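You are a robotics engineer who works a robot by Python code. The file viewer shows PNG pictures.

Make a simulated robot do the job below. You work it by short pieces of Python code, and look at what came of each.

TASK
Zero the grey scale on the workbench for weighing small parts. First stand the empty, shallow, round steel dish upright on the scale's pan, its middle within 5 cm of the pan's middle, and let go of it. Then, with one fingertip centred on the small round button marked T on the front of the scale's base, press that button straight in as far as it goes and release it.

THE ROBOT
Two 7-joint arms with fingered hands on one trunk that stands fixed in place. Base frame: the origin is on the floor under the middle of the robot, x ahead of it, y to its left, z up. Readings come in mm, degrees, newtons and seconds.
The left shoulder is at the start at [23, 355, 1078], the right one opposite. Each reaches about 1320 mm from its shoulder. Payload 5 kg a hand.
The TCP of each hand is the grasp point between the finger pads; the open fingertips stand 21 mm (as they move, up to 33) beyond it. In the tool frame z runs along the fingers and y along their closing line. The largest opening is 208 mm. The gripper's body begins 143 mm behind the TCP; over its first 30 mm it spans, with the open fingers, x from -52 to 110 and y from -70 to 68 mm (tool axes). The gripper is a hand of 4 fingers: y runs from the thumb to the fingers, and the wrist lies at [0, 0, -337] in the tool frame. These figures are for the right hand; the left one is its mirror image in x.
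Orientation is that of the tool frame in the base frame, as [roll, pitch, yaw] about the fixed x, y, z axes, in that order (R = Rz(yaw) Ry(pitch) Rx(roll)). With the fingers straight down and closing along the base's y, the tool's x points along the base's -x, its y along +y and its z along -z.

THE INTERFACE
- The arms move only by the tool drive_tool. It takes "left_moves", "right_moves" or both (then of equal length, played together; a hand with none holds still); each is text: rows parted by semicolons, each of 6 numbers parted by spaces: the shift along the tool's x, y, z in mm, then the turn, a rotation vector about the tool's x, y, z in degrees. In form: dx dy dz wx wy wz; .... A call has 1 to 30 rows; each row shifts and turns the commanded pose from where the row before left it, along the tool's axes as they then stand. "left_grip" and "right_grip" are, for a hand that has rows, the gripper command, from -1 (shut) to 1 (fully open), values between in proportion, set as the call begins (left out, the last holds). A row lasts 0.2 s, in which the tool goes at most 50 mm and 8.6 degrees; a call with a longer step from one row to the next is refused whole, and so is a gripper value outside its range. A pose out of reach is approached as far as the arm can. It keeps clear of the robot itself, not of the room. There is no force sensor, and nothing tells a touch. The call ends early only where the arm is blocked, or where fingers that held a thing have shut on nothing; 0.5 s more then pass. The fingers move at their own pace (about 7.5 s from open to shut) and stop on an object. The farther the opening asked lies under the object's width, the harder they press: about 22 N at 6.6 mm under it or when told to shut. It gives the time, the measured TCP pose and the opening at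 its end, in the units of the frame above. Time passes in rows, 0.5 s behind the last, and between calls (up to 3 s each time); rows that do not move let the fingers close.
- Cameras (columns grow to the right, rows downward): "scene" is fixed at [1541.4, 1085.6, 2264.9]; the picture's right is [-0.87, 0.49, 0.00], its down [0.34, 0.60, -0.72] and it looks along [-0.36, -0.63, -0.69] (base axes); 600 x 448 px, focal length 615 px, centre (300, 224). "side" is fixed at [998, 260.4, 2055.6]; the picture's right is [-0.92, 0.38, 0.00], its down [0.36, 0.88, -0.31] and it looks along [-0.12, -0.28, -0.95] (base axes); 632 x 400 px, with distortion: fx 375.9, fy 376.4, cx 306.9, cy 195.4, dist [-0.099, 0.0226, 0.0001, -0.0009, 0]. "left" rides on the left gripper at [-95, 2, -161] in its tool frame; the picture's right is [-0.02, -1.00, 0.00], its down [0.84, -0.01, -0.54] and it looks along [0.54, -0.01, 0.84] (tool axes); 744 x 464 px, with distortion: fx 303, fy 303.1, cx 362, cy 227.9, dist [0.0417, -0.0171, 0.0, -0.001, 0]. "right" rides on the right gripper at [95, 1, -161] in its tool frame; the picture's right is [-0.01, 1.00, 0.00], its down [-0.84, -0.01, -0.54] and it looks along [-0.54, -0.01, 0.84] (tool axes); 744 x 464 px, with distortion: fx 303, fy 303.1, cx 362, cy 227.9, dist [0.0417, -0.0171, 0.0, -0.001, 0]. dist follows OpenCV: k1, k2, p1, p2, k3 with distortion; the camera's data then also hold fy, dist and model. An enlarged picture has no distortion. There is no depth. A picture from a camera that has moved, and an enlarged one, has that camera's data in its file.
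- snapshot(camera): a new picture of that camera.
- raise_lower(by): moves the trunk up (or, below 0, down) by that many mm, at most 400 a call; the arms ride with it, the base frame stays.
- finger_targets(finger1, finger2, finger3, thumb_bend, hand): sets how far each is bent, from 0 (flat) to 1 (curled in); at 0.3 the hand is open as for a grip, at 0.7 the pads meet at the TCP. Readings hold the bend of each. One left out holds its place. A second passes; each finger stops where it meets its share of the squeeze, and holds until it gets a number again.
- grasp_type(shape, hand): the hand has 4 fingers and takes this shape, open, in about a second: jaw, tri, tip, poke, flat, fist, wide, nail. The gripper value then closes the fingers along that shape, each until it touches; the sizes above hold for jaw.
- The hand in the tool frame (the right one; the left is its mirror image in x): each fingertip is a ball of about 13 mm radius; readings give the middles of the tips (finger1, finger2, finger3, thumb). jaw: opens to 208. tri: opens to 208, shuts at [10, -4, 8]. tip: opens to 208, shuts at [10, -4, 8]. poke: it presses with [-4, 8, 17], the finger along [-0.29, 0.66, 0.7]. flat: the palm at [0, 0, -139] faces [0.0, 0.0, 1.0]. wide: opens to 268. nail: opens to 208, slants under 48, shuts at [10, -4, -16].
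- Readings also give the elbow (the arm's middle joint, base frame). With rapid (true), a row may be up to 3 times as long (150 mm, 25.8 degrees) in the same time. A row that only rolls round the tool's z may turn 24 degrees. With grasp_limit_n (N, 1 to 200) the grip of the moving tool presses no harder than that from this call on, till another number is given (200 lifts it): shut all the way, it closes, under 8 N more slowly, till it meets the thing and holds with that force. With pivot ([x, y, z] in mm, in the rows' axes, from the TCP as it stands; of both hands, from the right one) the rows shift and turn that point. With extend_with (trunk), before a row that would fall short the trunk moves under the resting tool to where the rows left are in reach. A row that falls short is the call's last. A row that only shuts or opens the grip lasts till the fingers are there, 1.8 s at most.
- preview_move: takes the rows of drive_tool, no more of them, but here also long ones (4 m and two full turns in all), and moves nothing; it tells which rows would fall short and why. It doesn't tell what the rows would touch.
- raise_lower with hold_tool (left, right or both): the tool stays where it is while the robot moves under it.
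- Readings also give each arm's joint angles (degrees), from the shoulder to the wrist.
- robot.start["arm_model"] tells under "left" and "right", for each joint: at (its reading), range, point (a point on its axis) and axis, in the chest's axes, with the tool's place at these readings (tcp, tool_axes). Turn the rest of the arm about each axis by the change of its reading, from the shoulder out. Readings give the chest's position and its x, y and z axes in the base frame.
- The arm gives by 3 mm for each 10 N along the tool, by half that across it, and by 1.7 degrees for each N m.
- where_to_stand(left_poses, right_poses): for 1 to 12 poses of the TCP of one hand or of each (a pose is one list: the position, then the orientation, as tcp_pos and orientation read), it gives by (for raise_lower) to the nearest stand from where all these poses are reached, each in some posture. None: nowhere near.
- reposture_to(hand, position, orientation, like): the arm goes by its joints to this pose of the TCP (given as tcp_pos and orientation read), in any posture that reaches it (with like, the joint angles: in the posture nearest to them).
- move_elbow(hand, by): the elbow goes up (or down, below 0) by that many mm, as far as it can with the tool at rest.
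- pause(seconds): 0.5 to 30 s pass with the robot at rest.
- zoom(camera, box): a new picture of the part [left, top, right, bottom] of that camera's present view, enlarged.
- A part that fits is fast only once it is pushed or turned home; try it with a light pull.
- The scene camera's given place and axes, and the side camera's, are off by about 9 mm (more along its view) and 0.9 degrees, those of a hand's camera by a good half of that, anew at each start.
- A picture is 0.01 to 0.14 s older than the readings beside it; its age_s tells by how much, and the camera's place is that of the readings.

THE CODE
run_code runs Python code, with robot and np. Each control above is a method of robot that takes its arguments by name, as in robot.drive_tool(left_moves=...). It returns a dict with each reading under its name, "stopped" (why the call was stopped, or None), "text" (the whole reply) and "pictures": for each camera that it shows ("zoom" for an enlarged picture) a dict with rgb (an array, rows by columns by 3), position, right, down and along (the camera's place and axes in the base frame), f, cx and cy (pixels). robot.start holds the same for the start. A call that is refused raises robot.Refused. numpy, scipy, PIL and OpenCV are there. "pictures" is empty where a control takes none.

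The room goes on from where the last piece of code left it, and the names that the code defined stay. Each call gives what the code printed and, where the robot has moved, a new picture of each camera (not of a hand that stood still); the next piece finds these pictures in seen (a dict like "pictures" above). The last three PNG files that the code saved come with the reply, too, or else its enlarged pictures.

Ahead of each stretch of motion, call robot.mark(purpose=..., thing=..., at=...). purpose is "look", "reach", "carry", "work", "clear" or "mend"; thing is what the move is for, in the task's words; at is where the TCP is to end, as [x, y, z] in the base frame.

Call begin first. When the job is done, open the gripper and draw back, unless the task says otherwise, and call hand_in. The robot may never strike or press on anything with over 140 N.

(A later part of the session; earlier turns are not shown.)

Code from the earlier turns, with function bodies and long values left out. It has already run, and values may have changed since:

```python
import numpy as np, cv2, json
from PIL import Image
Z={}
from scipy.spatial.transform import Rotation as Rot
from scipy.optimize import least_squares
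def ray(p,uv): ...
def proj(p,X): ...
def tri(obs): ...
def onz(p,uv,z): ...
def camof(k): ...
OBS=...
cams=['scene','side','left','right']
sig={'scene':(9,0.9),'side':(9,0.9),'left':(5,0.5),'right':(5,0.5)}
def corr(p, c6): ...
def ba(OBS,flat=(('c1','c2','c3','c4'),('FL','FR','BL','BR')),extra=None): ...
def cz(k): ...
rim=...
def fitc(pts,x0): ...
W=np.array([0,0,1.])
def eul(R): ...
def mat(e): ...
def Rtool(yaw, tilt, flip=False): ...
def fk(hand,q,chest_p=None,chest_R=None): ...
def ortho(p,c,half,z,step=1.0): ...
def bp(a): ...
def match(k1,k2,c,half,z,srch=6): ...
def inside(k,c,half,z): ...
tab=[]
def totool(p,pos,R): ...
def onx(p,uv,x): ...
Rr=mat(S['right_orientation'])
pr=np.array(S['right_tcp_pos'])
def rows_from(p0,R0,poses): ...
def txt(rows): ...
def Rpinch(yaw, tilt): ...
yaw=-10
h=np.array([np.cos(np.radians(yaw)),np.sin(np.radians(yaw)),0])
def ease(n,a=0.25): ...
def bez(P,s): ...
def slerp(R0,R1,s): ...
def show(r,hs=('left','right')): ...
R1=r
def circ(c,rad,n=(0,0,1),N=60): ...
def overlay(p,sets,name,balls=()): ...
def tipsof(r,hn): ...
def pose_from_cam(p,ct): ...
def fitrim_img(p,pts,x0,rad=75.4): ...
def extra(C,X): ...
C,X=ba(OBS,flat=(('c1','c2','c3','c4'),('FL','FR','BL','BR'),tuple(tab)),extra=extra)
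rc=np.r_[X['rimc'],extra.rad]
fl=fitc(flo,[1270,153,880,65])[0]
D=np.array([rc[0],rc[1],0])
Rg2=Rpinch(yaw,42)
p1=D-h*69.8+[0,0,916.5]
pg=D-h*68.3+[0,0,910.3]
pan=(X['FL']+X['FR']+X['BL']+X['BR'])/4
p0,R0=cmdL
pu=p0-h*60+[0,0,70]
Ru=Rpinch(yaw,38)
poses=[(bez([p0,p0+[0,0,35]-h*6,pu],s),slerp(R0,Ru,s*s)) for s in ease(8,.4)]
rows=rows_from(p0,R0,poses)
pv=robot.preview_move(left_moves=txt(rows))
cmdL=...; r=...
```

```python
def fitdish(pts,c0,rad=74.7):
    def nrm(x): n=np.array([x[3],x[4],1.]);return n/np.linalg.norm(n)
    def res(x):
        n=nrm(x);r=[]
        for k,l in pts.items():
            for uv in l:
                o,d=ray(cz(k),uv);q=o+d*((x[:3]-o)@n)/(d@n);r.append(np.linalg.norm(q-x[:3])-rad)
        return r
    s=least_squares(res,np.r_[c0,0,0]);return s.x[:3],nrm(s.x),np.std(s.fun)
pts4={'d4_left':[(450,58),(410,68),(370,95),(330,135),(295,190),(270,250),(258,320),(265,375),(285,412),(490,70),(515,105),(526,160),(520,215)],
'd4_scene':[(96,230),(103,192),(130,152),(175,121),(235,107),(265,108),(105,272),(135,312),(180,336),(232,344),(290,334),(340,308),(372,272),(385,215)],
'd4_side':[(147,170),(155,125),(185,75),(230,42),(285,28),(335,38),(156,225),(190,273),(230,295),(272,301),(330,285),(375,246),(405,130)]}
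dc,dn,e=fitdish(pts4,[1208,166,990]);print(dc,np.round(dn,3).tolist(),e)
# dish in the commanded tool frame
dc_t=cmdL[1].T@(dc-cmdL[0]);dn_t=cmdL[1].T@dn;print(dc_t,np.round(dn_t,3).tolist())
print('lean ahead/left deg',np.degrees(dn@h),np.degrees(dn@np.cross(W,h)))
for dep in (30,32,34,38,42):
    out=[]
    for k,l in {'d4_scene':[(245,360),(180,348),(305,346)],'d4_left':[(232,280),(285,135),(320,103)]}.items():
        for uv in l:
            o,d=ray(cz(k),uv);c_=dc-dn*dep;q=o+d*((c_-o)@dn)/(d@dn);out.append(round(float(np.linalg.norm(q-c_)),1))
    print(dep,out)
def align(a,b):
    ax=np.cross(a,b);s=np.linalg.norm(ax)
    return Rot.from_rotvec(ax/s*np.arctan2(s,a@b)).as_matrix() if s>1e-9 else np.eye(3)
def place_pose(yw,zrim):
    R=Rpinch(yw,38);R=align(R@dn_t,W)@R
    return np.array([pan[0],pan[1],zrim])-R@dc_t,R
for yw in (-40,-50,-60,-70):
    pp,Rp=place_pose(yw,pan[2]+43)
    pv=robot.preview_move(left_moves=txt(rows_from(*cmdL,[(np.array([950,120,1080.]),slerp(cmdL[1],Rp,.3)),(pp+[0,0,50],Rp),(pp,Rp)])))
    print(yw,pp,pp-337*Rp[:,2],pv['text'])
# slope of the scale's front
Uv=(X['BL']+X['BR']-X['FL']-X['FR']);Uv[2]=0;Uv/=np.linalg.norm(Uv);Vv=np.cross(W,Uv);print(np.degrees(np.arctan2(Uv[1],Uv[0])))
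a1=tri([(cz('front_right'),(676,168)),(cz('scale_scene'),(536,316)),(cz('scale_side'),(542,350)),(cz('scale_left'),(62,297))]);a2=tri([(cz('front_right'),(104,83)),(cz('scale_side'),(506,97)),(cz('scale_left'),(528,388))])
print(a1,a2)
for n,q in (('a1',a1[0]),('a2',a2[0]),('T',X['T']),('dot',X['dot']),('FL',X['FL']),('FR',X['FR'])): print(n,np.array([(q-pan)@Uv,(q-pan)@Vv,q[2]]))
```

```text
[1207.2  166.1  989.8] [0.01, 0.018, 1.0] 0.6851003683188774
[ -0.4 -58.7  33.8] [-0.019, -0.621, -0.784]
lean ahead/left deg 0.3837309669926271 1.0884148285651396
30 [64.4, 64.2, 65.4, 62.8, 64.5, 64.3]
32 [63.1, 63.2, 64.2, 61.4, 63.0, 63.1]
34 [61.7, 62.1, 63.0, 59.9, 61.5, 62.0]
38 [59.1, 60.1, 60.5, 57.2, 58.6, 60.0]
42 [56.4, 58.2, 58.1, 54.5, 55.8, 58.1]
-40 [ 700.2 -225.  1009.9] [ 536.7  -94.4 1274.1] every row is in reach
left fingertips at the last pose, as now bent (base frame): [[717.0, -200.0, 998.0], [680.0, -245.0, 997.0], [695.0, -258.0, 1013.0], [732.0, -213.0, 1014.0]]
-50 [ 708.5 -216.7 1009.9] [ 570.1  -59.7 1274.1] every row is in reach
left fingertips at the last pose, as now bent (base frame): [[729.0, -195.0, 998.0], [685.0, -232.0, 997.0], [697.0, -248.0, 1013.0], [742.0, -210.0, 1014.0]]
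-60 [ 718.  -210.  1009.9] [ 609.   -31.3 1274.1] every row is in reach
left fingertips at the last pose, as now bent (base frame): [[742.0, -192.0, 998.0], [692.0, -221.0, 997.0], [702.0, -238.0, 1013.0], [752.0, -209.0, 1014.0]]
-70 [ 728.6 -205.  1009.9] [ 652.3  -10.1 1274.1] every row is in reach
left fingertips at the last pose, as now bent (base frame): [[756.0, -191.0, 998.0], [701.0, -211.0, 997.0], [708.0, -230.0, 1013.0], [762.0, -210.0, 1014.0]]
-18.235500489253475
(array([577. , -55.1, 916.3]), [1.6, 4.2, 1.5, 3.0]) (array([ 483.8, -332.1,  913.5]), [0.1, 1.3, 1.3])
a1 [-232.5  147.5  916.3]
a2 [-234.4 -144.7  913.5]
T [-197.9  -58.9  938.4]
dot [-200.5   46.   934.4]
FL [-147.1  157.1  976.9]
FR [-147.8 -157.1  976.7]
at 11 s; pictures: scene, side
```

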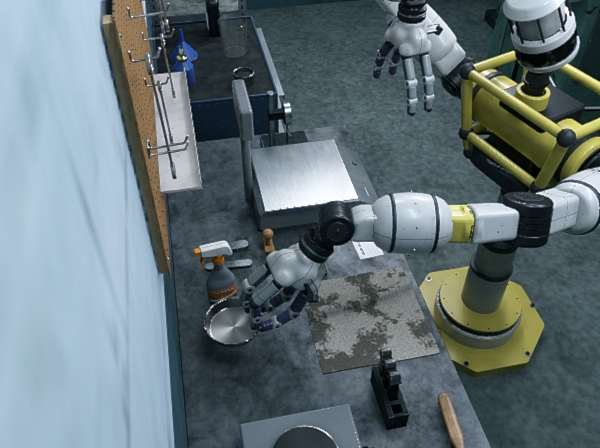

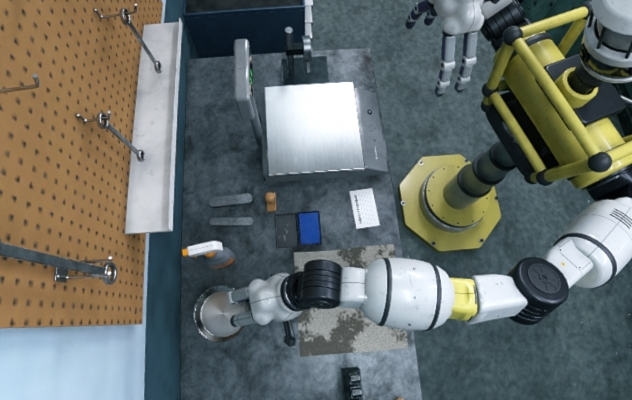

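```python
pp,Rp=place_pose(-58,pan[2]+43)
p0,R0=cmdL
cend=np.array([pan[0],pan[1],pan[2]+43+14])
poses=[];cs=[]
for s in ease(26,.3):
    c_=bez([dc,[1050,205,1040],[830,110,1110],[pan[0]+5,pan[1]+30,1115],cend],s);R=slerp(R0,Rp,s/.92);poses.append((c_-R@dc_t,R));cs.append(c_)
rows=rows_from(p0,R0,poses);cs=np.array(cs)
print(max(np.linalg.norm(r[:3]) for r in rows),max(np.linalg.norm(r[3:]) for r in rows))
print('bottle',np.linalg.norm(cs[:,:2]-[1165,5],axis=1)[:14]);print(cs[10:])
pv=robot.preview_move(left_moves=txt(rows));print(pv['text'])
if pv['text'].startswith('every row'):
    robot.mark(purpose='carry',thing='steel dish',at=[float(v) for v in pp])
    r=robot.drive_tool(left_moves=txt(rows));show(r);cmdL=poses[-1];R5=r
    Z['d5_left']=robot.zoom(camera='left',box=[200,50,600,300])['pictures']['zoom']
    Z['d5_right']=robot.zoom(camera='right',box=[270,220,500,375])['pictures']['zoom']
    Z['d5_side']=robot.zoom(camera='side',box=[240,70,410,180])['pictures']['zoom']
```

```text
43.2581345817702 2.867478070629572
bottle [166.5 166.5 166.7 167.3 169.  172.3 178.1 187.2 199.8 215.5 234.2 256.
 280.5 307.3]
[[ 947.6   92.2 1067.6]
 [ 915.3   61.3 1075.3]
 [ 885.4   26.6 1081.5]
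 [ 858.1  -10.9 1085.9]
 [ 833.8  -50.4 1088.3]
 [ 812.6  -90.7 1088.6]
 [ 794.6 -130.5 1086.5]
 [ 779.8 -168.5 1081.9]
 [ 768.7 -201.6 1075. ]
 [ 761.4 -226.6 1066.9]
 [ 756.8 -244.1 1058.5]
 [ 754.2 -255.6 1050.6]
 [ 752.7 -262.3 1043.7]
 [ 752.1 -265.9 1038.4]
 [ 751.8 -267.5 1035. ]
 [ 751.7 -268.  1033.9]]
every row is in reach
left fingertips at the last pose, as now bent (base frame): [[740.0, -193.0, 1012.0], [691.0, -223.0, 1011.0], [701.0, -240.0, 1026.0], [750.0, -209.0, 1028.0]]
stopped None t 17.4
  left tcp_pos [718.3, -211.1, 1023.7]
  left orientation [-141.7, 1.2, -148.0]
  left gripper_width 4.0
  left fingertips [[-29.0, 10.6, 7.5], [29.9, 11.3, 8.0], [28.3, -13.3, 8.1], [-29.1, -14.9, 8.7]]
  left bend [0.71, 0.71, 0.7, 0.69]
  left joint angles [119.8, 10.8, -101.2, 92.8, -78.8, 49.0, 26.5]
  left elbow [469.5, 415.3, 1316.0]
  right tcp_pos [399.0, -244.1, 1204.3]
  right orientation [180.0, 0.0, 171.7]
  right gripper_width 208.1
  right fingertips [[29.4, 116.0, 8.9], [-29.1, 115.8, 8.7], [-28.7, -116.2, 9.3], [29.0, -118.0, 8.3]]
  right bend [0.3, 0.3, 0.3, 0.3]
  right joint angles [146.0, 42.5, -95.4, 112.6, -39.4, 103.2, 172.5]
  right elbow [254.9, -671.5, 1407.4]
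 chest [3.3, 0.4, 1078.2]
at 17 s; pictures: scene, left, side, 122_zoom.png, 123_zoom.png, 124_zoom.png
```

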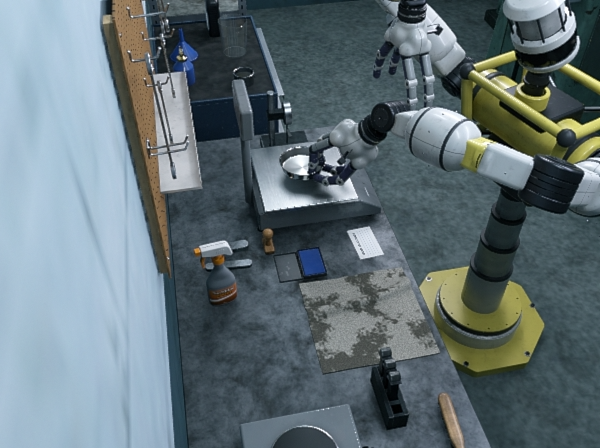

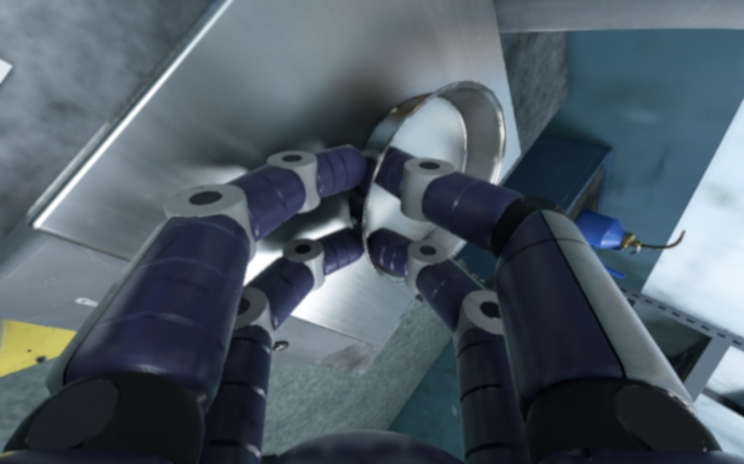

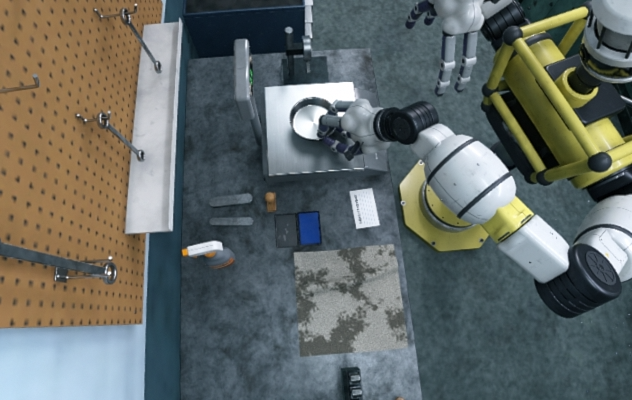

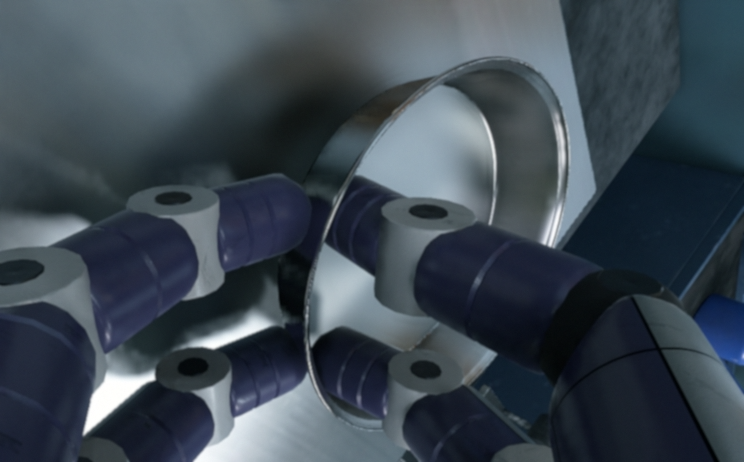

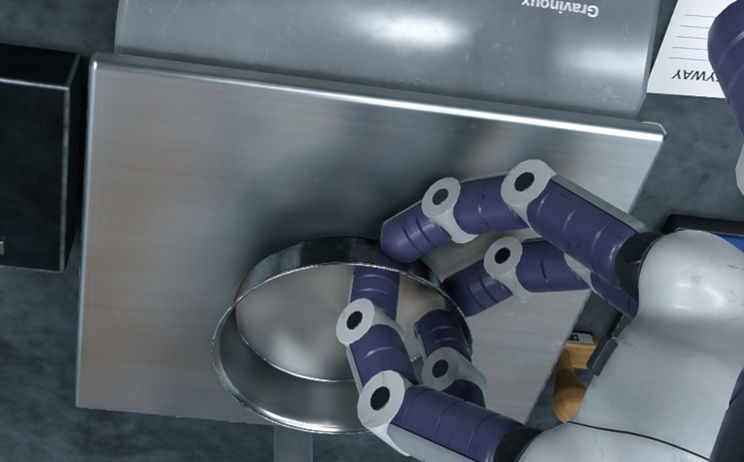

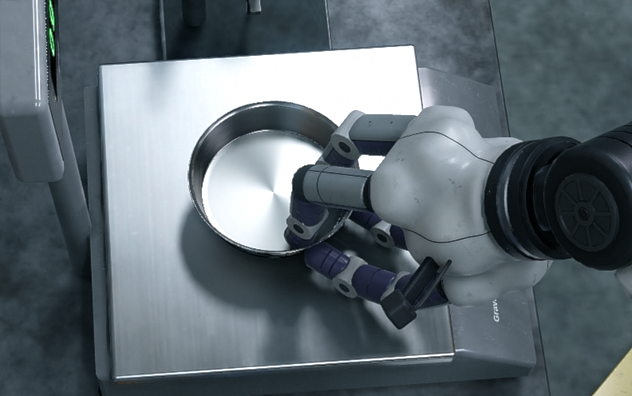

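```python
Z['p5_left']=seen['left']
pts5={'d5_left':[(500,57),(460,66),(420,92),(380,133),(345,187),(318,245),(304,315),(309,370),(328,410),(535,70),(558,105),(568,160),(562,215)],
'd5_right':[(211,347),(222,315),(255,286),(300,268),(345,262),(400,270),(445,295),(468,325),(220,380),(255,413),(300,429),(345,434)],
'd5_side':[(189,175),(197,143),(225,113),(270,101),(310,108),(335,125),(196,210),(225,242),(270,256)]}
dc5,dn5,e=fitdish(pts5,cend);print(dc5,np.round(dn5,3).tolist(),e,cend)
for dep in (30,32,34,38,42):
    out=[]
    for k,l in {'d5_right':[(345,236),(290,246),(255,268)],'d5_left':[(279,285),(335,133),(380,95)]}.items():
        for uv in l:
            o,d=ray(cz(k),uv);c_=dc5-dn5*dep;q=o+d*((c_-o)@dn5)/(d@dn5);out.append(round(float(np.linalg.norm(q-c_)),1))
    print(dep,out)
Z['e5_left']=robot.zoom(camera='left',box=[230,290,400,396])['pictures']['zoom']
Z['f5_left']=robot.zoom(camera='left',box=[0,170,170,320])['pictures']['zoom']
Z['d5_scene']=robot.zoom(camera='scene',box=[245,125,395,237])['pictures']['zoom']
for k in ('e5_left','f5_left','d5_scene'):
    overlay(cz(k),[(np.array([X[n] for n in('T','dot','FL','FR','BL','BR')]),(255,0,0))],k+'.png')
print(proj(cz('d5_left'),X['BR']),proj(cz('d5_right'),[X['FL'],X['FR'],X['BR']]))
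```

```text
[ 751.1 -268.  1030.2] [-0.027, -0.02, 0.999] 2.2833920978411846 [ 751.7 -268.  1033.9]
30 [65.8, 65.1, 64.4, 60.1, 62.2, 63.0]
32 [63.9, 63.4, 63.3, 58.7, 60.6, 62.1]
34 [61.9, 61.7, 62.2, 57.4, 59.1, 61.1]
38 [58.0, 58.3, 60.2, 54.8, 56.1, 59.5]
42 [54.1, 55.0, 58.4, 52.3, 53.3, 58.1]
[[588.1 194.6]] [[662.9 133.1]
 [ 92.2  63.2]
 [ 76.5 407.9]]
at 17 s; pictures: e5_left.png, f5_left.png, d5_scene.png
```

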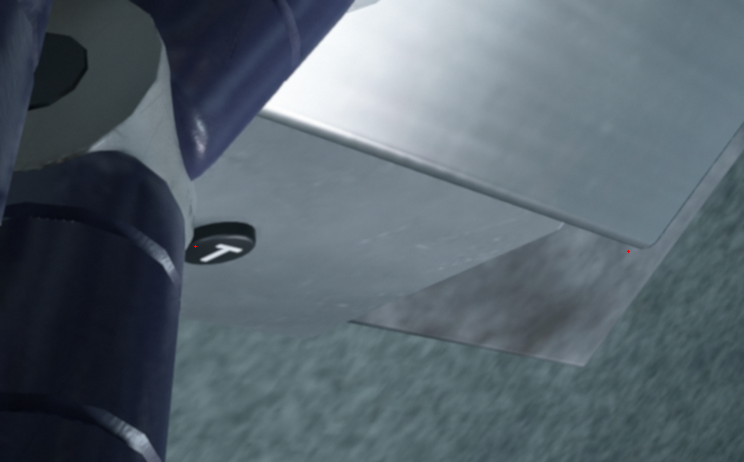

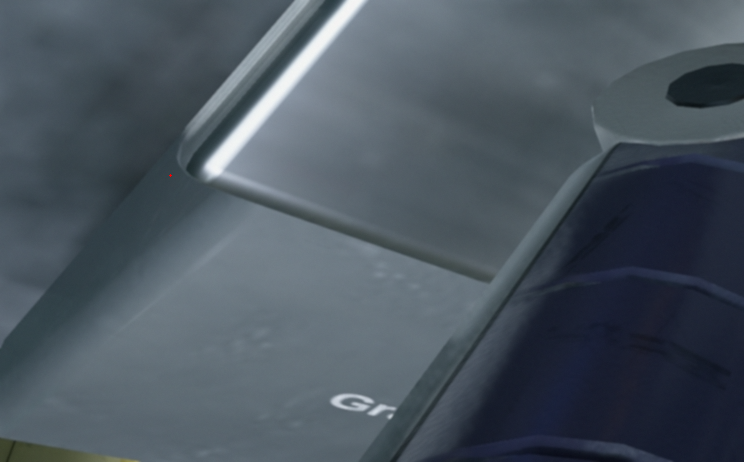

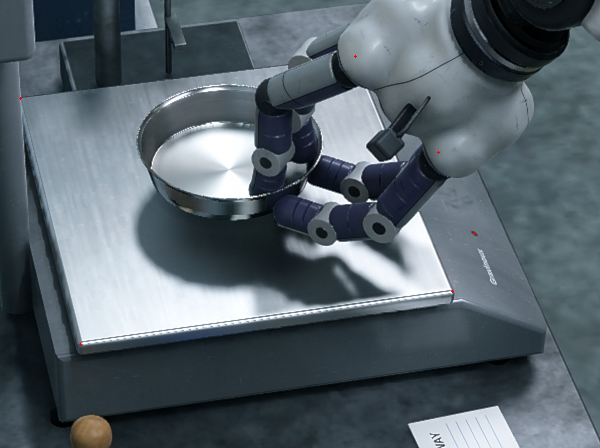

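```python
OBS.pop('rimc',None)
OBS['T']=OBS['T'][:4]+[('e5_left',(221,250))]
OBS['FL']=OBS['FL'][:4]+[('f5_left',(203,178))];OBS['FR']=OBS['FR'][:3]+[('e5_left',(648,248))];OBS['BR']=OBS['BR'][:3]+[('d5_left',(596,192))]
OBS['corner']=[('e5_left',(585,366)),('scale_scene',(416,48.5)),('d5_side',(0,0))][:2]
OBS.update({'m1':[('d5_left',(173,198)),('d5_scene',(320,233)),('d5_side',(345,288))],'m2':[('d5_left',(194,366)),('d5_scene',(353,190)),('d5_side',(381,237))],
'm3':[('d5_left',(428,211)),('d5_scene',(264,163)),('d5_side',(299,229))],'m4':[('d5_left',(425,369)),('d5_side',(345,146))]})
opp={'m1':(502,256),'m2':(440,196),'m3':(440,368),'m4':(354,319)}
def stn(k): return (camof(k),)+tuple(np.round(np.array(Z[k]['position'])/4).astype(int)) if camof(k) in('left','right') else None
def stkey(k,ST):
    if camof(k) not in('left','right'): return None
    for i,(c,p) in enumerate(ST):
        if c==camof(k) and np.linalg.norm(p-Z[k]['position'])<1.0: return i
    return -1
LOOSE=('FL','FR','BL','BR')
def ba2(extra,keys):
    global C,X,ST,SC
    ST=[]
    for k in [k for n in OBS for k,_ in OBS[n]]+list(keys):
        if stkey(k,ST)==-1: ST.append((camof(k),np.array(Z[k]['position'])))
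    allk=set([k for n in OBS for k,_ in OBS[n]]+list(keys));sk={k:stkey(k,ST) for k in allk}
    names=list(OBS);o=24+6*len(ST)
    x0=np.r_[np.concatenate([C[c] for c in cams]),np.zeros(6*len(ST)),np.concatenate([tri([(corr(Z[k],C[camof(k)]),uv) for k,uv in OBS[n]])[0] for n in names]),extra.x0]
    def unpack(x):
        return {c:x[6*i:6*i+6] for i,c in enumerate(cams)},x[24:o].reshape(-1,6),{n:x[o+3*i:o+3+3*i] for i,n in enumerate(names)},x[o+3*len(names):]
    def res(x):
        C_,S_,X_,e=unpack(x);r=[]
        Q={k:corr(Z[k],C_[camof(k)]+(S_[sk[k]] if sk[k] is not None else 0)) for k in allk}
        for c in cams: r+=list(C_[c][:3]/sig[c][0]*np.array([1.5,1.5,1]))+list(C_[c][3:]/sig[c][1]*1.5)
        r+=list((S_/[1.2,1.2,1.2,.15,.15,.15]).ravel())
        for n in names:
            for k,uv in OBS[n]:
                q=Q[k];px=q['f']/np.linalg.norm(X_[n]-q['position']);s_=np.hypot(1.0,px*(1.5 if n in LOOSE else .3))
                r+=list((proj(q,X_[n])[0]-uv)/s_)
        for g in (('c1','c2','c3','c4'),LOOSE,tuple(tab)):
            zz=np.array([X_[n][2] for n in g]);r+=list((zz-zz.mean())/0.5)
        return np.array(r+extra(Q,X_,e))
    s=least_squares(res,x0);C,SC,X,e=unpack(s.x);sd_=np.sqrt(np.diag(np.linalg.inv(s.jac.T@s.jac)))
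    print('cost',s.cost,len(s.fun)-len(s.x))
    for c in cams: print(c,np.round(C[c],2).tolist())
    print(np.round(SC,2).tolist())
    for i,n in enumerate(names):
        if n in('T','dot','FL','FR','BL','BR','t0','c1','corner','dish'):print(n,X[n],sd_[o+3*i:o+3*i+3])
    print('extra',np.round(e,3).tolist());return e
def cz(k):
    i=stkey(k,ST);return corr(Z[k],C[camof(k)]+(SC[i] if i is not None and i>=0 else 0))
def rimres(Q,pts,c,n,rad):
    n=n/np.linalg.norm(n);r=[]
    for k,l in pts.items():
        for uv in l:
            o,d=ray(Q[k],uv);q=o+d*((c-o)@n)/(d@n);r.append((np.linalg.norm(q-c)-rad)/1.0)
    return r
def ex2(Q,X,e):
    r=rimres(Q,rim,e[0:3],W,e[3])+rimres(Q,pts5,e[4:7],np.r_[e[7:9],1],e[3]);w=e[9]
    for RR_,ns in((R1,('j1','j2','j3','j4')),(R5,('m1','m2','m3','m4'))):
        Rt=mat(RR_['left_orientation']);xs=np.array([(Rt.T@(X[n]-RR_['left_tcp_pos']))[0] for n in ns])-np.array([-29,29,-29,29])+w/2
        r+=list((xs-xs.mean())/.7)+[xs.mean()/1.2]
    for n,uv in opp.items(): r+=list((proj(Q['d5_right'],X[n]+w*mat(R5['left_orientation'])[:,0])[0]-uv)/1.5)
    r+=list((X['tip1']-tipsof(R1,'left')[0])/2.)+[(w-27)/2]
    return r
ex2.x0=np.r_[rc,dc5,0,0,27]
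e=ba2(ex2,list(rim)+list(pts5))
for n in('m1','m2','m3','m4'):print(n,mat(R5['left_orientation']).T@(X[n]-R5['left_tcp_pos']),X[n])
pan=(X['FL']+X['FR']+X['BL']+X['BR'])/4;print(pan)
```

```text
cost 378.3483926805995 203
scene [1.05, 3.18, 10.83, -0.04, 0.27, 0.13]
side [-7.12, -0.89, 11.12, 0.05, 0.55, -0.25]
left [0.69, 2.34, -7.57, 0.41, -0.36, -0.06]
right [3.48, 5.05, -1.47, -0.21, 0.63, -0.03]
[[0.45, 0.65, -0.08, -0.04, 0.13, -0.01], [0.63, -1.07, -0.58, -0.1, 0.11, -0.05], [-0.64, 0.6, -0.73, 0.19, 0.0, 0.07], [0.11, 0.77, 0.88, -0.01, -0.19, -0.04]]
T [ 548.3 -263.9  944.1] [1.4 1.7 2. ]
dot [ 578.2 -164.1  938.4] [1.3 1.6 2. ]
FL [662.9 -74.2 981.5] [1.3 1.4 2. ]
FR [ 566.7 -371.8  981.5] [1.7 2.1 2. ]
BL [ 944.3 -163.8  981.6] [1.7 1.7 2. ]
BR [ 846.2 -462.1  981.8] [1.9 2.3 2. ]
c1 [744.5  72.6 881.4] [1.1 1.4 2.1]
dish [1265.8  155.2  893.3] [1.5 1.3 2.2]
t0 [1128.3  195.5  878.3] [1.4 1.2 1.9]
corner [ 398.  -551.5  875.6] [6.2 8.7 6.2]
extra [1265.923, 154.656, 920.114, 74.512, 754.066, -267.775, 1032.051, -0.02, -0.006, 21.019]
m1 [-40.   39.9  -8.6] [ 733.1 -158.6 1006.6]
m2 [19.3 38.8 -9.3] [ 683.  -190.4 1006.6]
m3 [-40.2 -32.4 -16.5] [ 759.8 -203.  1057.5]
m4 [ 22.8 -41.9 -11. ] [ 712.1 -245.6 1057.8]
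[ 755.  -268.   981.6]
at 17 s; pictures: none, as the robot has not moved
```

```python
def resid(th=1.5):
    for n in OBS:
        for k,uv in OBS[n]:
            q=cz(k);px=q['f']/np.linalg.norm(X[n]-q['position']);d=(proj(q,X[n])[0]-uv)/px
            if np.linalg.norm(d)>th:print(n,k,d)
resid()
for n,uv in opp.items(): print(n,proj(cz('d5_right'),X[n]+e[9]*mat(R5['left_orientation'])[:,0])[0]-uv)
Z['g5_side']=robot.zoom(camera='side',box=[285,95,385,160])['pictures']['zoom']
Z['g5_scene']=robot.zoom(camera='scene',box=[272,130,362,197])['pictures']['zoom']
```

```text
T scale_side [ 1.3 -1.3]
FL front_right [0.  1.7]
FL scale_scene [ 0.3 -2.1]
FL scale_side [ 2.5 -0.4]
FL scale_left [-1.4  0.5]
FL f5_left [ 0.8 -1.4]
FR scale_side [ 1.7 -0.7]
BR scale_scene [-2.1  0.4]
BR scale_side [ 1.4 -1.6]
BR d5_left [-1.5 -1.1]
k1 mid_side [0.3 1.8]
k2 mid_scene [-2.   0.2]
m1 d5_side [ 0.6 -1.6]
m2 d5_side [ 2.5 -1.3]
m3 d5_side [ 0.5 -2.8]
m4 d5_left [0.7 3.6]
m4 d5_side [-11.2  15.9]
m1 [ 0.3 -1.9]
m2 [0.1 0.5]
m3 [-0.4  0.9]
m4 [-3.3  1.1]
at 17 s; pictures: 129_zoom.png, 130_zoom.png
```

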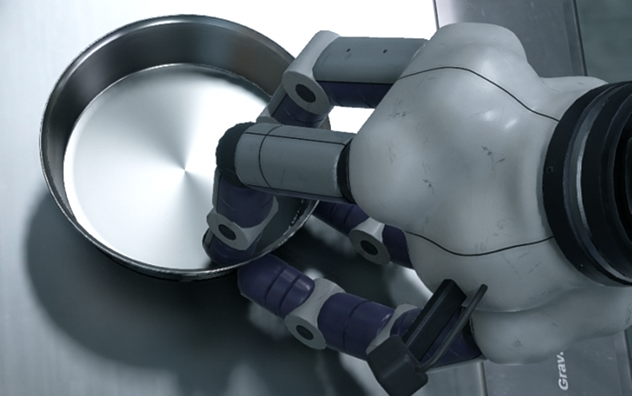

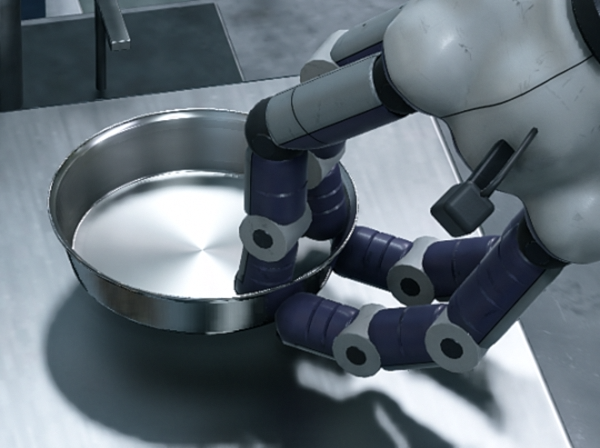

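```python
OBS.pop('m4');opp.pop('m4')
OBS.update({'m1':[('d5_left',(173,198)),('g5_scene',(356,355)),('g5_side',(304,332))],'m2':[('d5_left',(194,366)),('g5_scene',(410,287)),('g5_side',(368,247.5))],
'm3':[('d5_left',(428,211)),('g5_scene',(262.5,238.5)),('g5_side',(226,232))]})
pts5['g5_scene']=[(48,203),(60,167),(100,132),(160,111),(215,108),(62,241),(105,277),(160,295),(215,300),(280,289),(330,260),(357,205)]
def ex2(Q,X,e):
    r=rimres(Q,rim,e[0:3],W,e[3])+rimres(Q,pts5,e[4:7],np.r_[e[7:9],1],e[3]);w=e[9]
    for RR_,ns in((R1,('j1','j2','j3','j4')),(R5,('m1','m2','m3'))):
        Rt=mat(RR_['left_orientation']);xs=np.array([(Rt.T@(X[n]-RR_['left_tcp_pos']))[0] for n in ns])-np.array([-29,29,-29,29])[:len(ns)]+w/2
        r+=list((xs-xs.mean())/.7)+[xs.mean()/1.2]
    for n,uv in opp.items(): r+=list((proj(Q['d5_right'],X[n]+w*mat(R5['left_orientation'])[:,0])[0]-uv)/1.5)
    r+=list((X['tip1']-tipsof(R1,'left')[0])/2.)+[(w-27)/2]
    return r
ex2.x0=np.r_[rc,dc5,0,0,27]
e=ba2(ex2,list(rim)+list(pts5));resid()
for n in('m1','m2','m3'):print(n,mat(R5['left_orientation']).T@(X[n]-R5['left_tcp_pos']),X[n])
pan=(X['FL']+X['FR']+X['BL']+X['BR'])/4;print(pan, cmdL[0])
```

```text
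cost 48.6547971649635 211
scene [-3.36, 2.41, 5.16, -0.09, 0.4, 0.06]
side [6.3, -0.01, 5.6, 0.12, -0.04, -0.05]
left [1.0, 0.98, -7.22, 0.25, -0.44, -0.12]
right [4.97, 5.12, -2.61, -0.05, 0.44, -0.03]
[[0.64, 0.66, -0.15, -0.01, 0.09, -0.01], [0.8, -0.07, -0.94, -0.08, 0.12, -0.05], [-1.08, 0.07, 0.14, 0.08, -0.05, 0.06], [0.41, 0.13, 0.39, 0.05, -0.15, -0.03]]
T [ 547.2 -264.3  942.6] [1.4 1.7 2. ]
dot [ 576.9 -164.1  937.6] [1.3 1.6 2. ]
FL [662.3 -74.3 979.9] [1.3 1.4 2. ]
FR [ 565.2 -372.8  980. ] [1.7 2.1 2. ]
BL [ 943.4 -164.9  979.9] [1.7 1.7 2. ]
BR [ 845.3 -464.   980.1] [1.9 2.3 2. ]
c1 [743.5  73.  879.8] [1.1 1.3 2.1]
dish [1267.5  155.8  892. ] [1.5 1.3 2.2]
t0 [1129.2  196.2  876.6] [1.4 1.2 1.9]
corner [ 396.4 -551.2  875. ] [6.  8.3 6. ]
extra [1267.66, 155.324, 919.059, 74.866, 752.255, -267.996, 1031.722, -0.007, -0.002, 26.348]
FL front_right [-0.4  1.8]
FL scale_scene [ 0.2 -1.6]
FL scale_left [-1.6  0.1]
BR scale_scene [-1.8 -0.1]
c2 mid_side [-1.1  1.4]
k1 mid_side [0.4 1.6]
k2 mid_scene [-1.9  0.3]
k2 mid_side [-1.4 -0.6]
m1 [-41.7  39.5 -11.7] [ 733.7 -156.4 1009.3]
m2 [ 17.   39.  -11.7] [ 684.1 -187.8 1008.3]
m3 [-41.8 -31.4 -19. ] [ 759.9 -200.3 1058.9]
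[ 754. -269.  980.] [ 716.  -211.2 1023.9]
at 17 s; pictures: none, as the robot has not moved
```

```python
dispA=robot.zoom(camera='side',box=[222,48,282,100])['pictures']['zoom']['rgb']
p0,R0=cmdL;pd=p0+[1.5,-1,-10]
poses=[(p0+(pd-p0)*s,R0) for s in (.3,.6,.85,1)]
robot.mark(purpose='carry',thing='steel dish',at=[float(v) for v in pd])
r=robot.drive_tool(left_moves=txt(rows_from(p0,R0,poses)));show(r,['left']);cmdL=(pd,R0);R6=r;print(pd)
dispB=robot.zoom(camera='side',box=[222,48,282,100])['pictures']['zoom']['rgb']
Image.fromarray(np.hstack([dispA,dispB])).save('disp.png')
Z['g6_scene']=robot.zoom(camera='scene',box=[272,130,362,197])['pictures']['zoom'];Image.fromarray(Z['g6_scene']['rgb']).save('g6.png')
Z['g6_right']=robot.zoom(camera='right',box=[320,280,440,365])['pictures']['zoom'];Image.fromarray(Z['g6_right']['rgb']).save('g6r.png')
```

```text
stopped None t 18.5
  left tcp_pos [719.1, -212.8, 1013.4]
  left orientation [-141.6, 1.1, -147.8]
  left gripper_width 4.3
  left fingertips [[-29.0, 10.6, 7.5], [29.9, 11.3, 8.0], [28.3, -13.3, 8.1], [-29.1, -14.9, 8.7]]
  left bend [0.71, 0.71, 0.7, 0.69]
  left joint angles [119.3, 10.7, -101.6, 92.9, -79.5, 48.4, 26.9]
  left elbow [473.1, 411.6, 1315.6]
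 chest [3.2, 0.4, 1078.2]
[ 717.5 -212.2 1013.9]
at 19 s; pictures: scene, left, side, disp.png, g6.png, g6r.png
```

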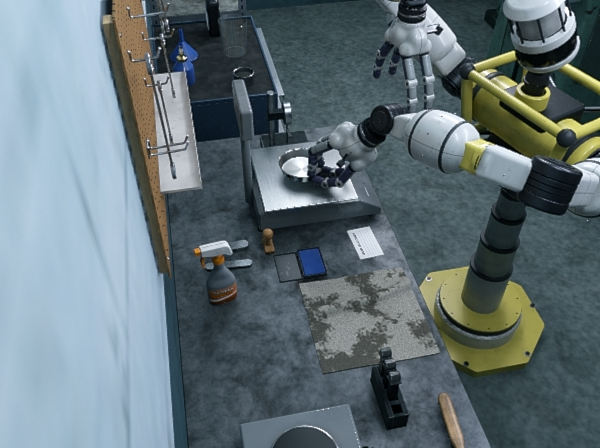

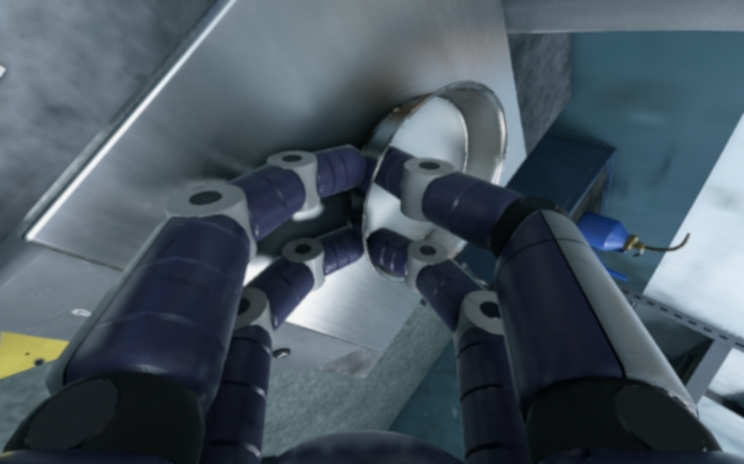

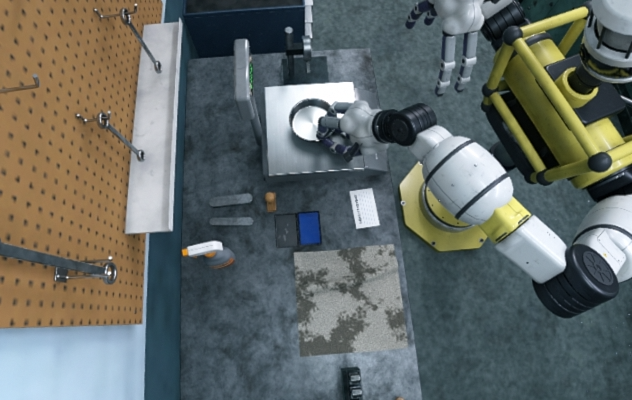

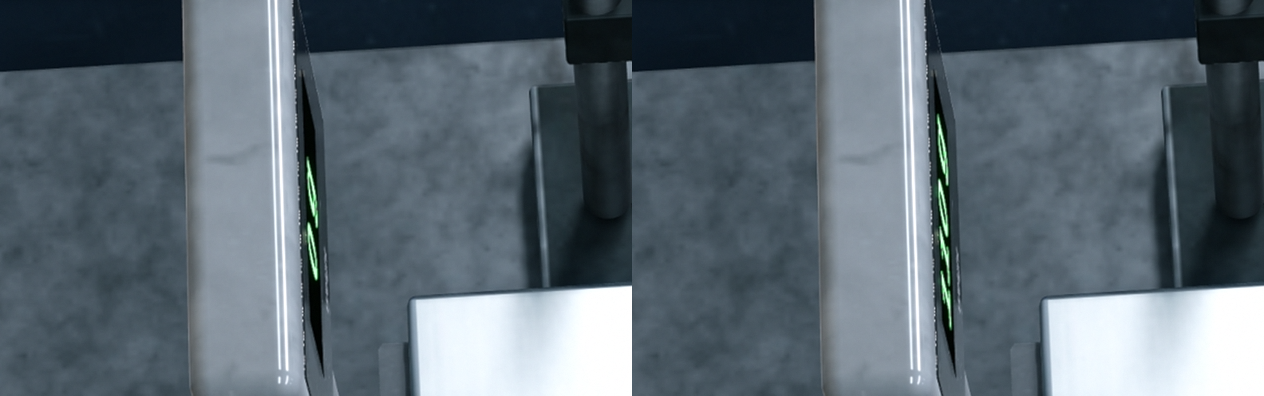

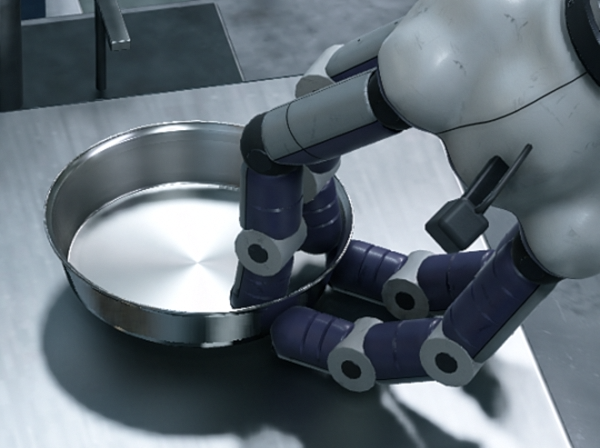

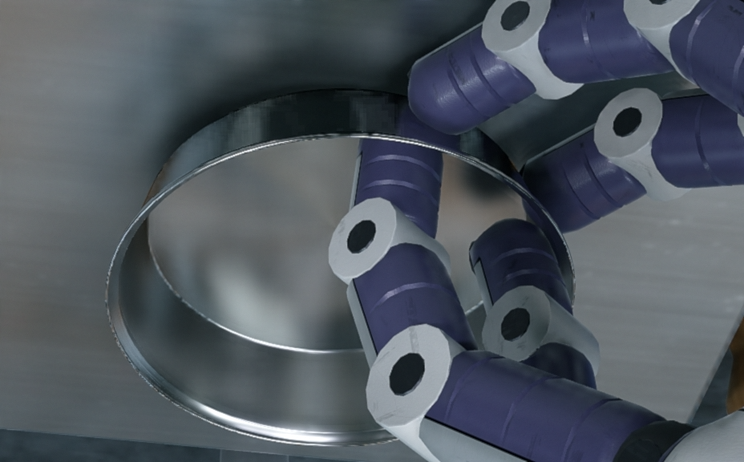

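```python
Uv=(X['BL']+X['BR']-X['FL']-X['FR']);Uv[2]=0;Uv/=np.linalg.norm(Uv);Vv=np.cross(W,Uv);print(np.degrees(np.arctan2(Uv[1],Uv[0])))
def sfr(q): return np.array([(q-pan)@Uv,(q-pan)@Vv,q[2]])
a1=tri([(cz('front_right'),(676,168)),(cz('scale_scene'),(536,316)),(cz('scale_side'),(542,350)),(cz('scale_left'),(62,297))]);a2=tri([(cz('front_right'),(104,83)),(cz('scale_side'),(506,97)),(cz('scale_left'),(528,388))])
a3=tri([(cz('e5_left'),(564,226)),(cz('scale_left'),(716,274)),(cz('front_right'),(76,288))])
for n,q in (('a1',a1),('a2',a2),('a3',a3),('T',(X['T'],0)),('dot',(X['dot'],0))): print(n,sfr(q[0]),q[1])
def onplane(p,uv,c,n):
    o,d=ray(p,uv);return o+d*((c-o)@n)/(d@n)
for k,l,v_ in (('e5_left',[(555,232),(360,318)],-148),('scale_left',[(700,290),(535,384)],-148),('scale_scene',[(467,299),(536,316)],148),('scale_left',[(160,185),(66,290)],146)):
    q=[sfr(onplane(cz(k),uv,pan+Vv*v_,Vv)) for uv in l];print(k,q,np.degrees(np.arctan2(q[0][2]-q[1][2],q[0][0]-q[1][0])))
al=np.radians(31);nb=np.sin(al)*Uv-np.cos(al)*W
ft=np.array([-.29,.66,.7]);ft/=np.linalg.norm(ft);pt=np.array([-4,8,17.])
Rmin=align(Rr@ft,nb)@Rr
for psi in (-120,-90,-60,-30,0,30,60,90,120,150,180):
    Rq=Rot.from_rotvec(nb*np.radians(psi)).as_matrix()@Rmin;pq=X['T']-Rq@pt
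    pv=robot.preview_move(right_moves=txt(rows_from(pr,Rr,[(pq-nb*40,Rq),(pq+nb*5,Rq)])))
    print(psi,'turn',int(np.degrees(Rot.from_matrix(Rr.T@Rq).magnitude())),'wrist',pq-337*Rq[:,2],'cam',pq+Rq@[95,1,-161],pv['text'].split('\n')[0][:200])
```

```text
-17.935100720429215
a1 [-232.8  146.5  918.5] [1.5, 3.9, 1.5, 2.7]
a2 [-234.6 -144.7  918.2] [0.2, 1.0, 1.2]
a3 [-152.3 -142.4  966. ] [4.6, 1.9, 5.4]
T [-198.2  -59.2  942.6] 0
dot [-200.8   45.3  937.6] 0
e5_left [array([-161.1, -148. ,  959. ]), array([-220.2, -148. ,  924.1])] 30.608843042673723
scale_left [array([-160.8, -148. ,  958. ]), array([-230.7, -148. ,  917.2])] 30.253301402144068
scale_scene [array([-158.1,  148. ,  960.5]), array([-230.2,  148. ,  925.2])] 26.009760762431437
scale_left [array([-164.1,  146. ,  957.6]), array([-230. ,  146. ,  912.5])] 34.41245662850288
-120 turn 125 wrist [ 217.  -172.8 1032.1] cam [ 367.9 -304.2 1030.8] right hand would fall short: row 1, 2 (row 1: joint 4 at its end (1 is at the shoulder); short by 70.0 mm and 36.0 degrees; the last pose is in reach with the trunk moved by -350.0 mm; with extend_wit
-90 turn 99 wrist [ 276.7  -60.1 1045.4] cam [ 357.5 -240.2 1013.1] every row is in reach
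-60 turn 74 wrist [ 375.7    8.6 1089.3] cam [ 377.3 -176.1 1012.5] every row is in reach
-30 turn 54 wrist [ 487.4   15.  1151.9] cam [ 422.  -128.9 1029.4] every row is in reach
0 turn 46 wrist [ 581.9  -42.7 1216.6] cam [ 479.6 -111.3 1059. ] right hand would fall short: row 1, 2 (row 1: the arm would meet the other arm; short by 41.0 mm and 8.0 degrees; the last pose is in reach with the trunk moved by -150.0 mm; with extend_with the robo
30 turn 54 wrist [ 633.9 -149.  1266. ] cam [ 534.7 -128.  1093.6] right hand would fall short: row 1, 2 (row 1: joint 3, 7 at its end (1 is at the shoulder); short by 76.0 mm and 18.0 degrees; the last pose is in reach with the trunk moved by -50.0 mm; with extend_w
60 turn 74 wrist [ 629.4 -275.5 1286.9] cam [ 572.5 -174.6 1123.8] right hand would fall short: row 1, 2 (row 1: joint 1, 3, 7 at its end (1 is at the shoulder); short by 126.0 mm and 39.0 degrees; another posture of the arm reaches the last pose; with extend_with th
90 turn 99 wrist [ 569.7 -388.2 1273.6] cam [ 582.9 -238.5 1141.6] right hand would fall short: row 1, 2 (row 1: joint 1, 7 at its end (1 is at the shoulder); short by 168.0 mm and 69.0 degrees; another posture of the arm reaches the last pose; with extend_with the r
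120 turn 125 wrist [ 470.7 -456.9 1229.7] cam [ 563.1 -302.7 1142.1] right hand would fall short: row 1, 2 (row 1: joint 1, 7 at its end (1 is at the shoulder); short by 187.0 mm and 97.0 degrees; another posture of the arm reaches the last pose; with extend_with the r
150 turn 152 wrist [ 359.  -463.3 1167.1] cam [ 518.4 -349.9 1125.3] right hand would fall short: row 1, 2 (row 1: joint 1, 7 at its end (1 is at the shoulder); short by 196.0 mm and 124.0 degrees; the last pose is in reach with the trunk moved by -50.0 mm; with extend
180 turn 180 wrist [ 264.5 -405.6 1102.3] cam [ 460.7 -367.5 1095.6] right hand would fall short: row 1, 2 (row 1: joint 1, 7 at its end (1 is at the shoulder); short by 199.0 mm and 149.0 degrees; the last pose is in reach with the trunk moved by -300.0 mm; with exten
at 19 s; pictures: scene, side
```

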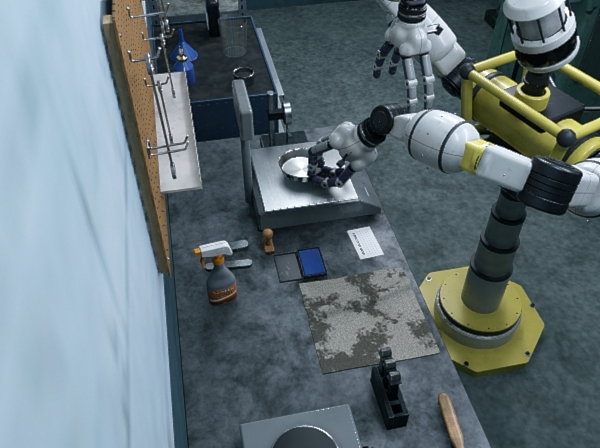

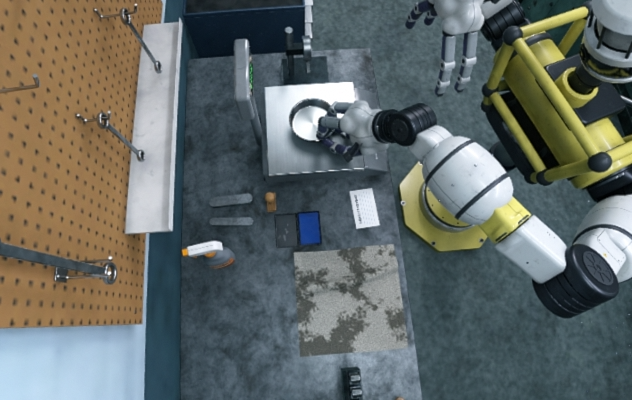

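```python
p0,R0=cmdL
h2=np.array([np.cos(np.radians(-58)),np.sin(np.radians(-58)),0]);up=np.cos(np.radians(22))*W-np.sin(np.radians(22))*h2
park=np.array([790.,85,1115])
poses=[(p0+up*d,R0) for d in (1.5,4.5,7,10,17,28,42)]
q0=poses[-1][0]
poses+=[(bez([q0,q0+up*70,park+[-30,-110,5],park],s),R0) for s in (.08,.17,.27,.38,.49,.6,.71,.81,.89,.95,.985,1)]
rows=rows_from(p0,R0,poses);print([round(float(np.linalg.norm(r[:3]))) for r in rows])
pv=robot.preview_move(left_moves=txt(rows));print(pv['text'])
if pv['text'].startswith('every row'):
    robot.mark(purpose='clear',thing='steel dish',at=[float(v) for v in park])
    r=robot.drive_tool(left_moves=txt(rows),left_grip=2*22/208-1);show(r);cmdL=poses[-1];R7=r
    Z['p7_side']=robot.zoom(camera='side',box=[222,55,412,180])['pictures']['zoom']
    Z['disp7_left']=robot.zoom(camera='left',box=[580,130,744,330])['pictures']['zoom']
    Z['T7_left']=robot.zoom(camera='left',box=[300,280,440,367])['pictures']['zoom']
```

```text
[1, 3, 3, 3, 7, 11, 14, 16, 19, 25, 32, 36, 39, 41, 38, 30, 22, 12, 5]
every row is in reach
left fingertips at the last pose, as now bent (base frame): [[814.0, 104.0, 1103.0], [764.0, 73.0, 1102.0], [775.0, 56.0, 1116.0], [824.0, 86.0, 1118.0]]
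stopped None t 22.8
  left tcp_pos [790.2, 84.9, 1115.3]
  left orientation [-141.6, 1.1, -148.0]
  left gripper_width 23.0
  left fingertips [[-29.5, 23.6, 7.8], [29.0, 23.5, 8.9], [29.4, -23.5, 8.0], [-29.3, -24.1, 8.3]]
  left bend [0.66, 0.66, 0.66, 0.65]
  left joint angles [119.5, 36.8, -95.9, 93.6, -66.9, 61.5, -0.6]
  left elbow [399.1, 630.4, 1283.6]
  right tcp_pos [398.9, -244.0, 1204.3]
  right orientation [180.0, 0.0, 171.7]
  right gripper_width 208.1
  right fingertips [[29.4, 116.0, 8.9], [-29.1, 115.8, 8.7], [-28.7, -116.2, 9.3], [29.0, -118.0, 8.3]]
  right bend [0.3, 0.3, 0.3, 0.3]
  right joint angles [146.0, 42.5, -95.4, 112.6, -39.4, 103.3, 172.5]
  right elbow [251.6, -671.4, 1404.1]
 chest [3.3, 0.4, 1077.9]
at 23 s; pictures: scene, left, side, 151_zoom.png, 152_zoom.png, 153_zoom.png
```

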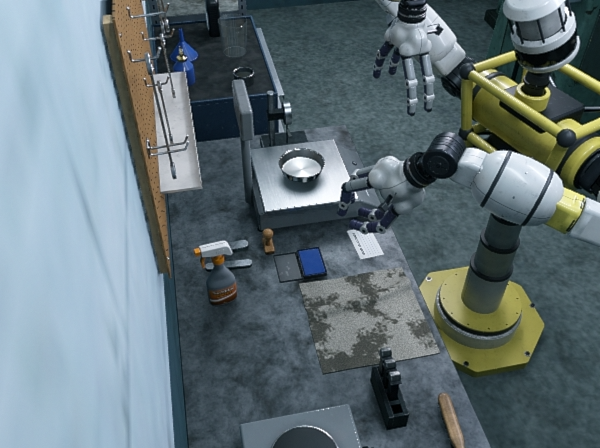

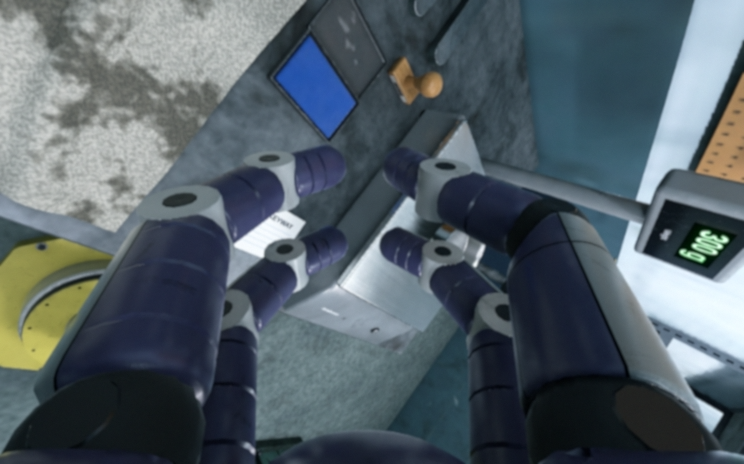

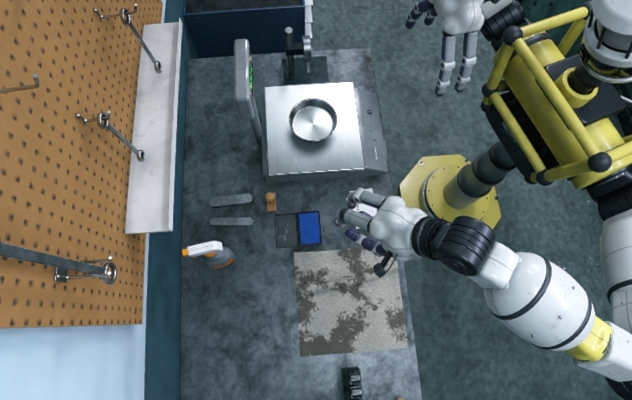

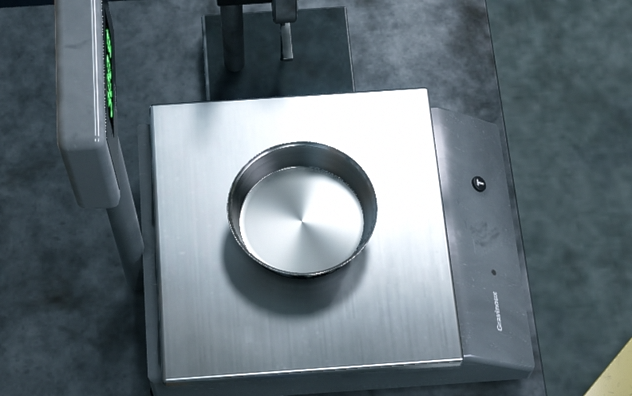

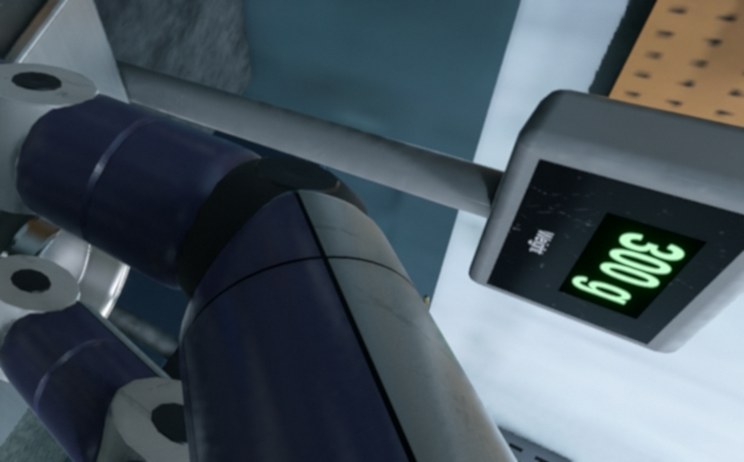

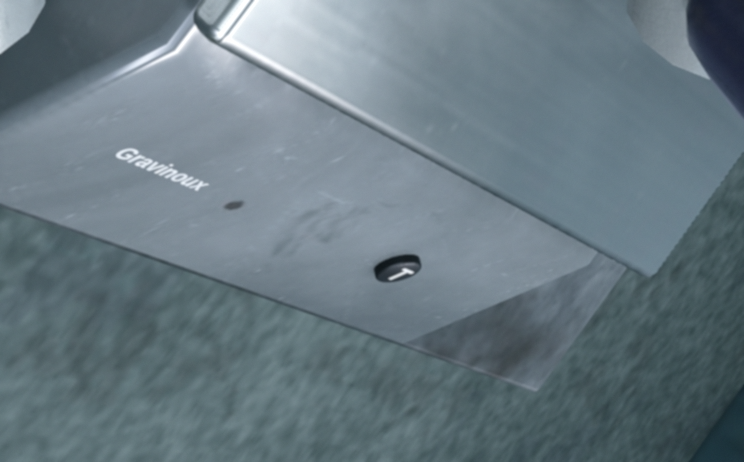

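```python
dcs,_=fitrim_img(cz('p7_side'),[(227,208),(236,175),(265,149),(305,141),(345,153),(371,183),(378,210),(367,245),(340,269),(303,277),(262,266),(236,240)],[754,-269,1022],74.8);print('dish',dcs,'pan',pan)
print(proj(cz('T7_left'),[X['T'],X['dot']]))
robot.mark(purpose='reach',thing='button marked T',at=[float(v) for v in X['T']-Rmin@pt])
r=robot.grasp_type(shape='poke',hand='right');show(r,['right']);R8=r
Z['p8_right']=robot.snapshot(camera='right')['pictures']['right'];Image.fromarray(Z['p8_right']['rgb']).save('p8r.png')
Z['p8_side']=robot.zoom(camera='side',box=[385,0,515,105])['pictures']['zoom'];overlay(cz('p8_side'),[],'p8s.png',tipsof(r,'right'))
Z['p8_scene']=robot.zoom(camera='scene',box=[350,10,470,125])['pictures']['zoom'];overlay(cz('p8_scene'),[],'p8c.png',tipsof(r,'right'))
```

```text
dish [ 756.8 -262.4 1034.3] pan [ 754. -269.  980.]
[[398.5 275.2]
 [231.8 209.2]]
stopped None t 24.4
  right tcp_pos [398.8, -244.0, 1204.6]
  right orientation [180.0, 0.0, 171.7]
  right gripper_width 0.1
  right fingertips [[28.4, 16.9, -49.7], [-28.8, 16.1, -48.4], [-28.8, -14.7, -49.0], [3.1, 4.1, 5.6]]
  right bend [0.8, 0.8, 0.8, 0.31]
  right joint angles [146.1, 42.5, -95.4, 112.6, -39.4, 103.3, 172.5]
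  right elbow [251.6, -671.4, 1404.1]
 chest [3.2, 0.4, 1078.0]
at 24 s; pictures: scene, right, side, p8r.png, p8s.png, p8c.png
```

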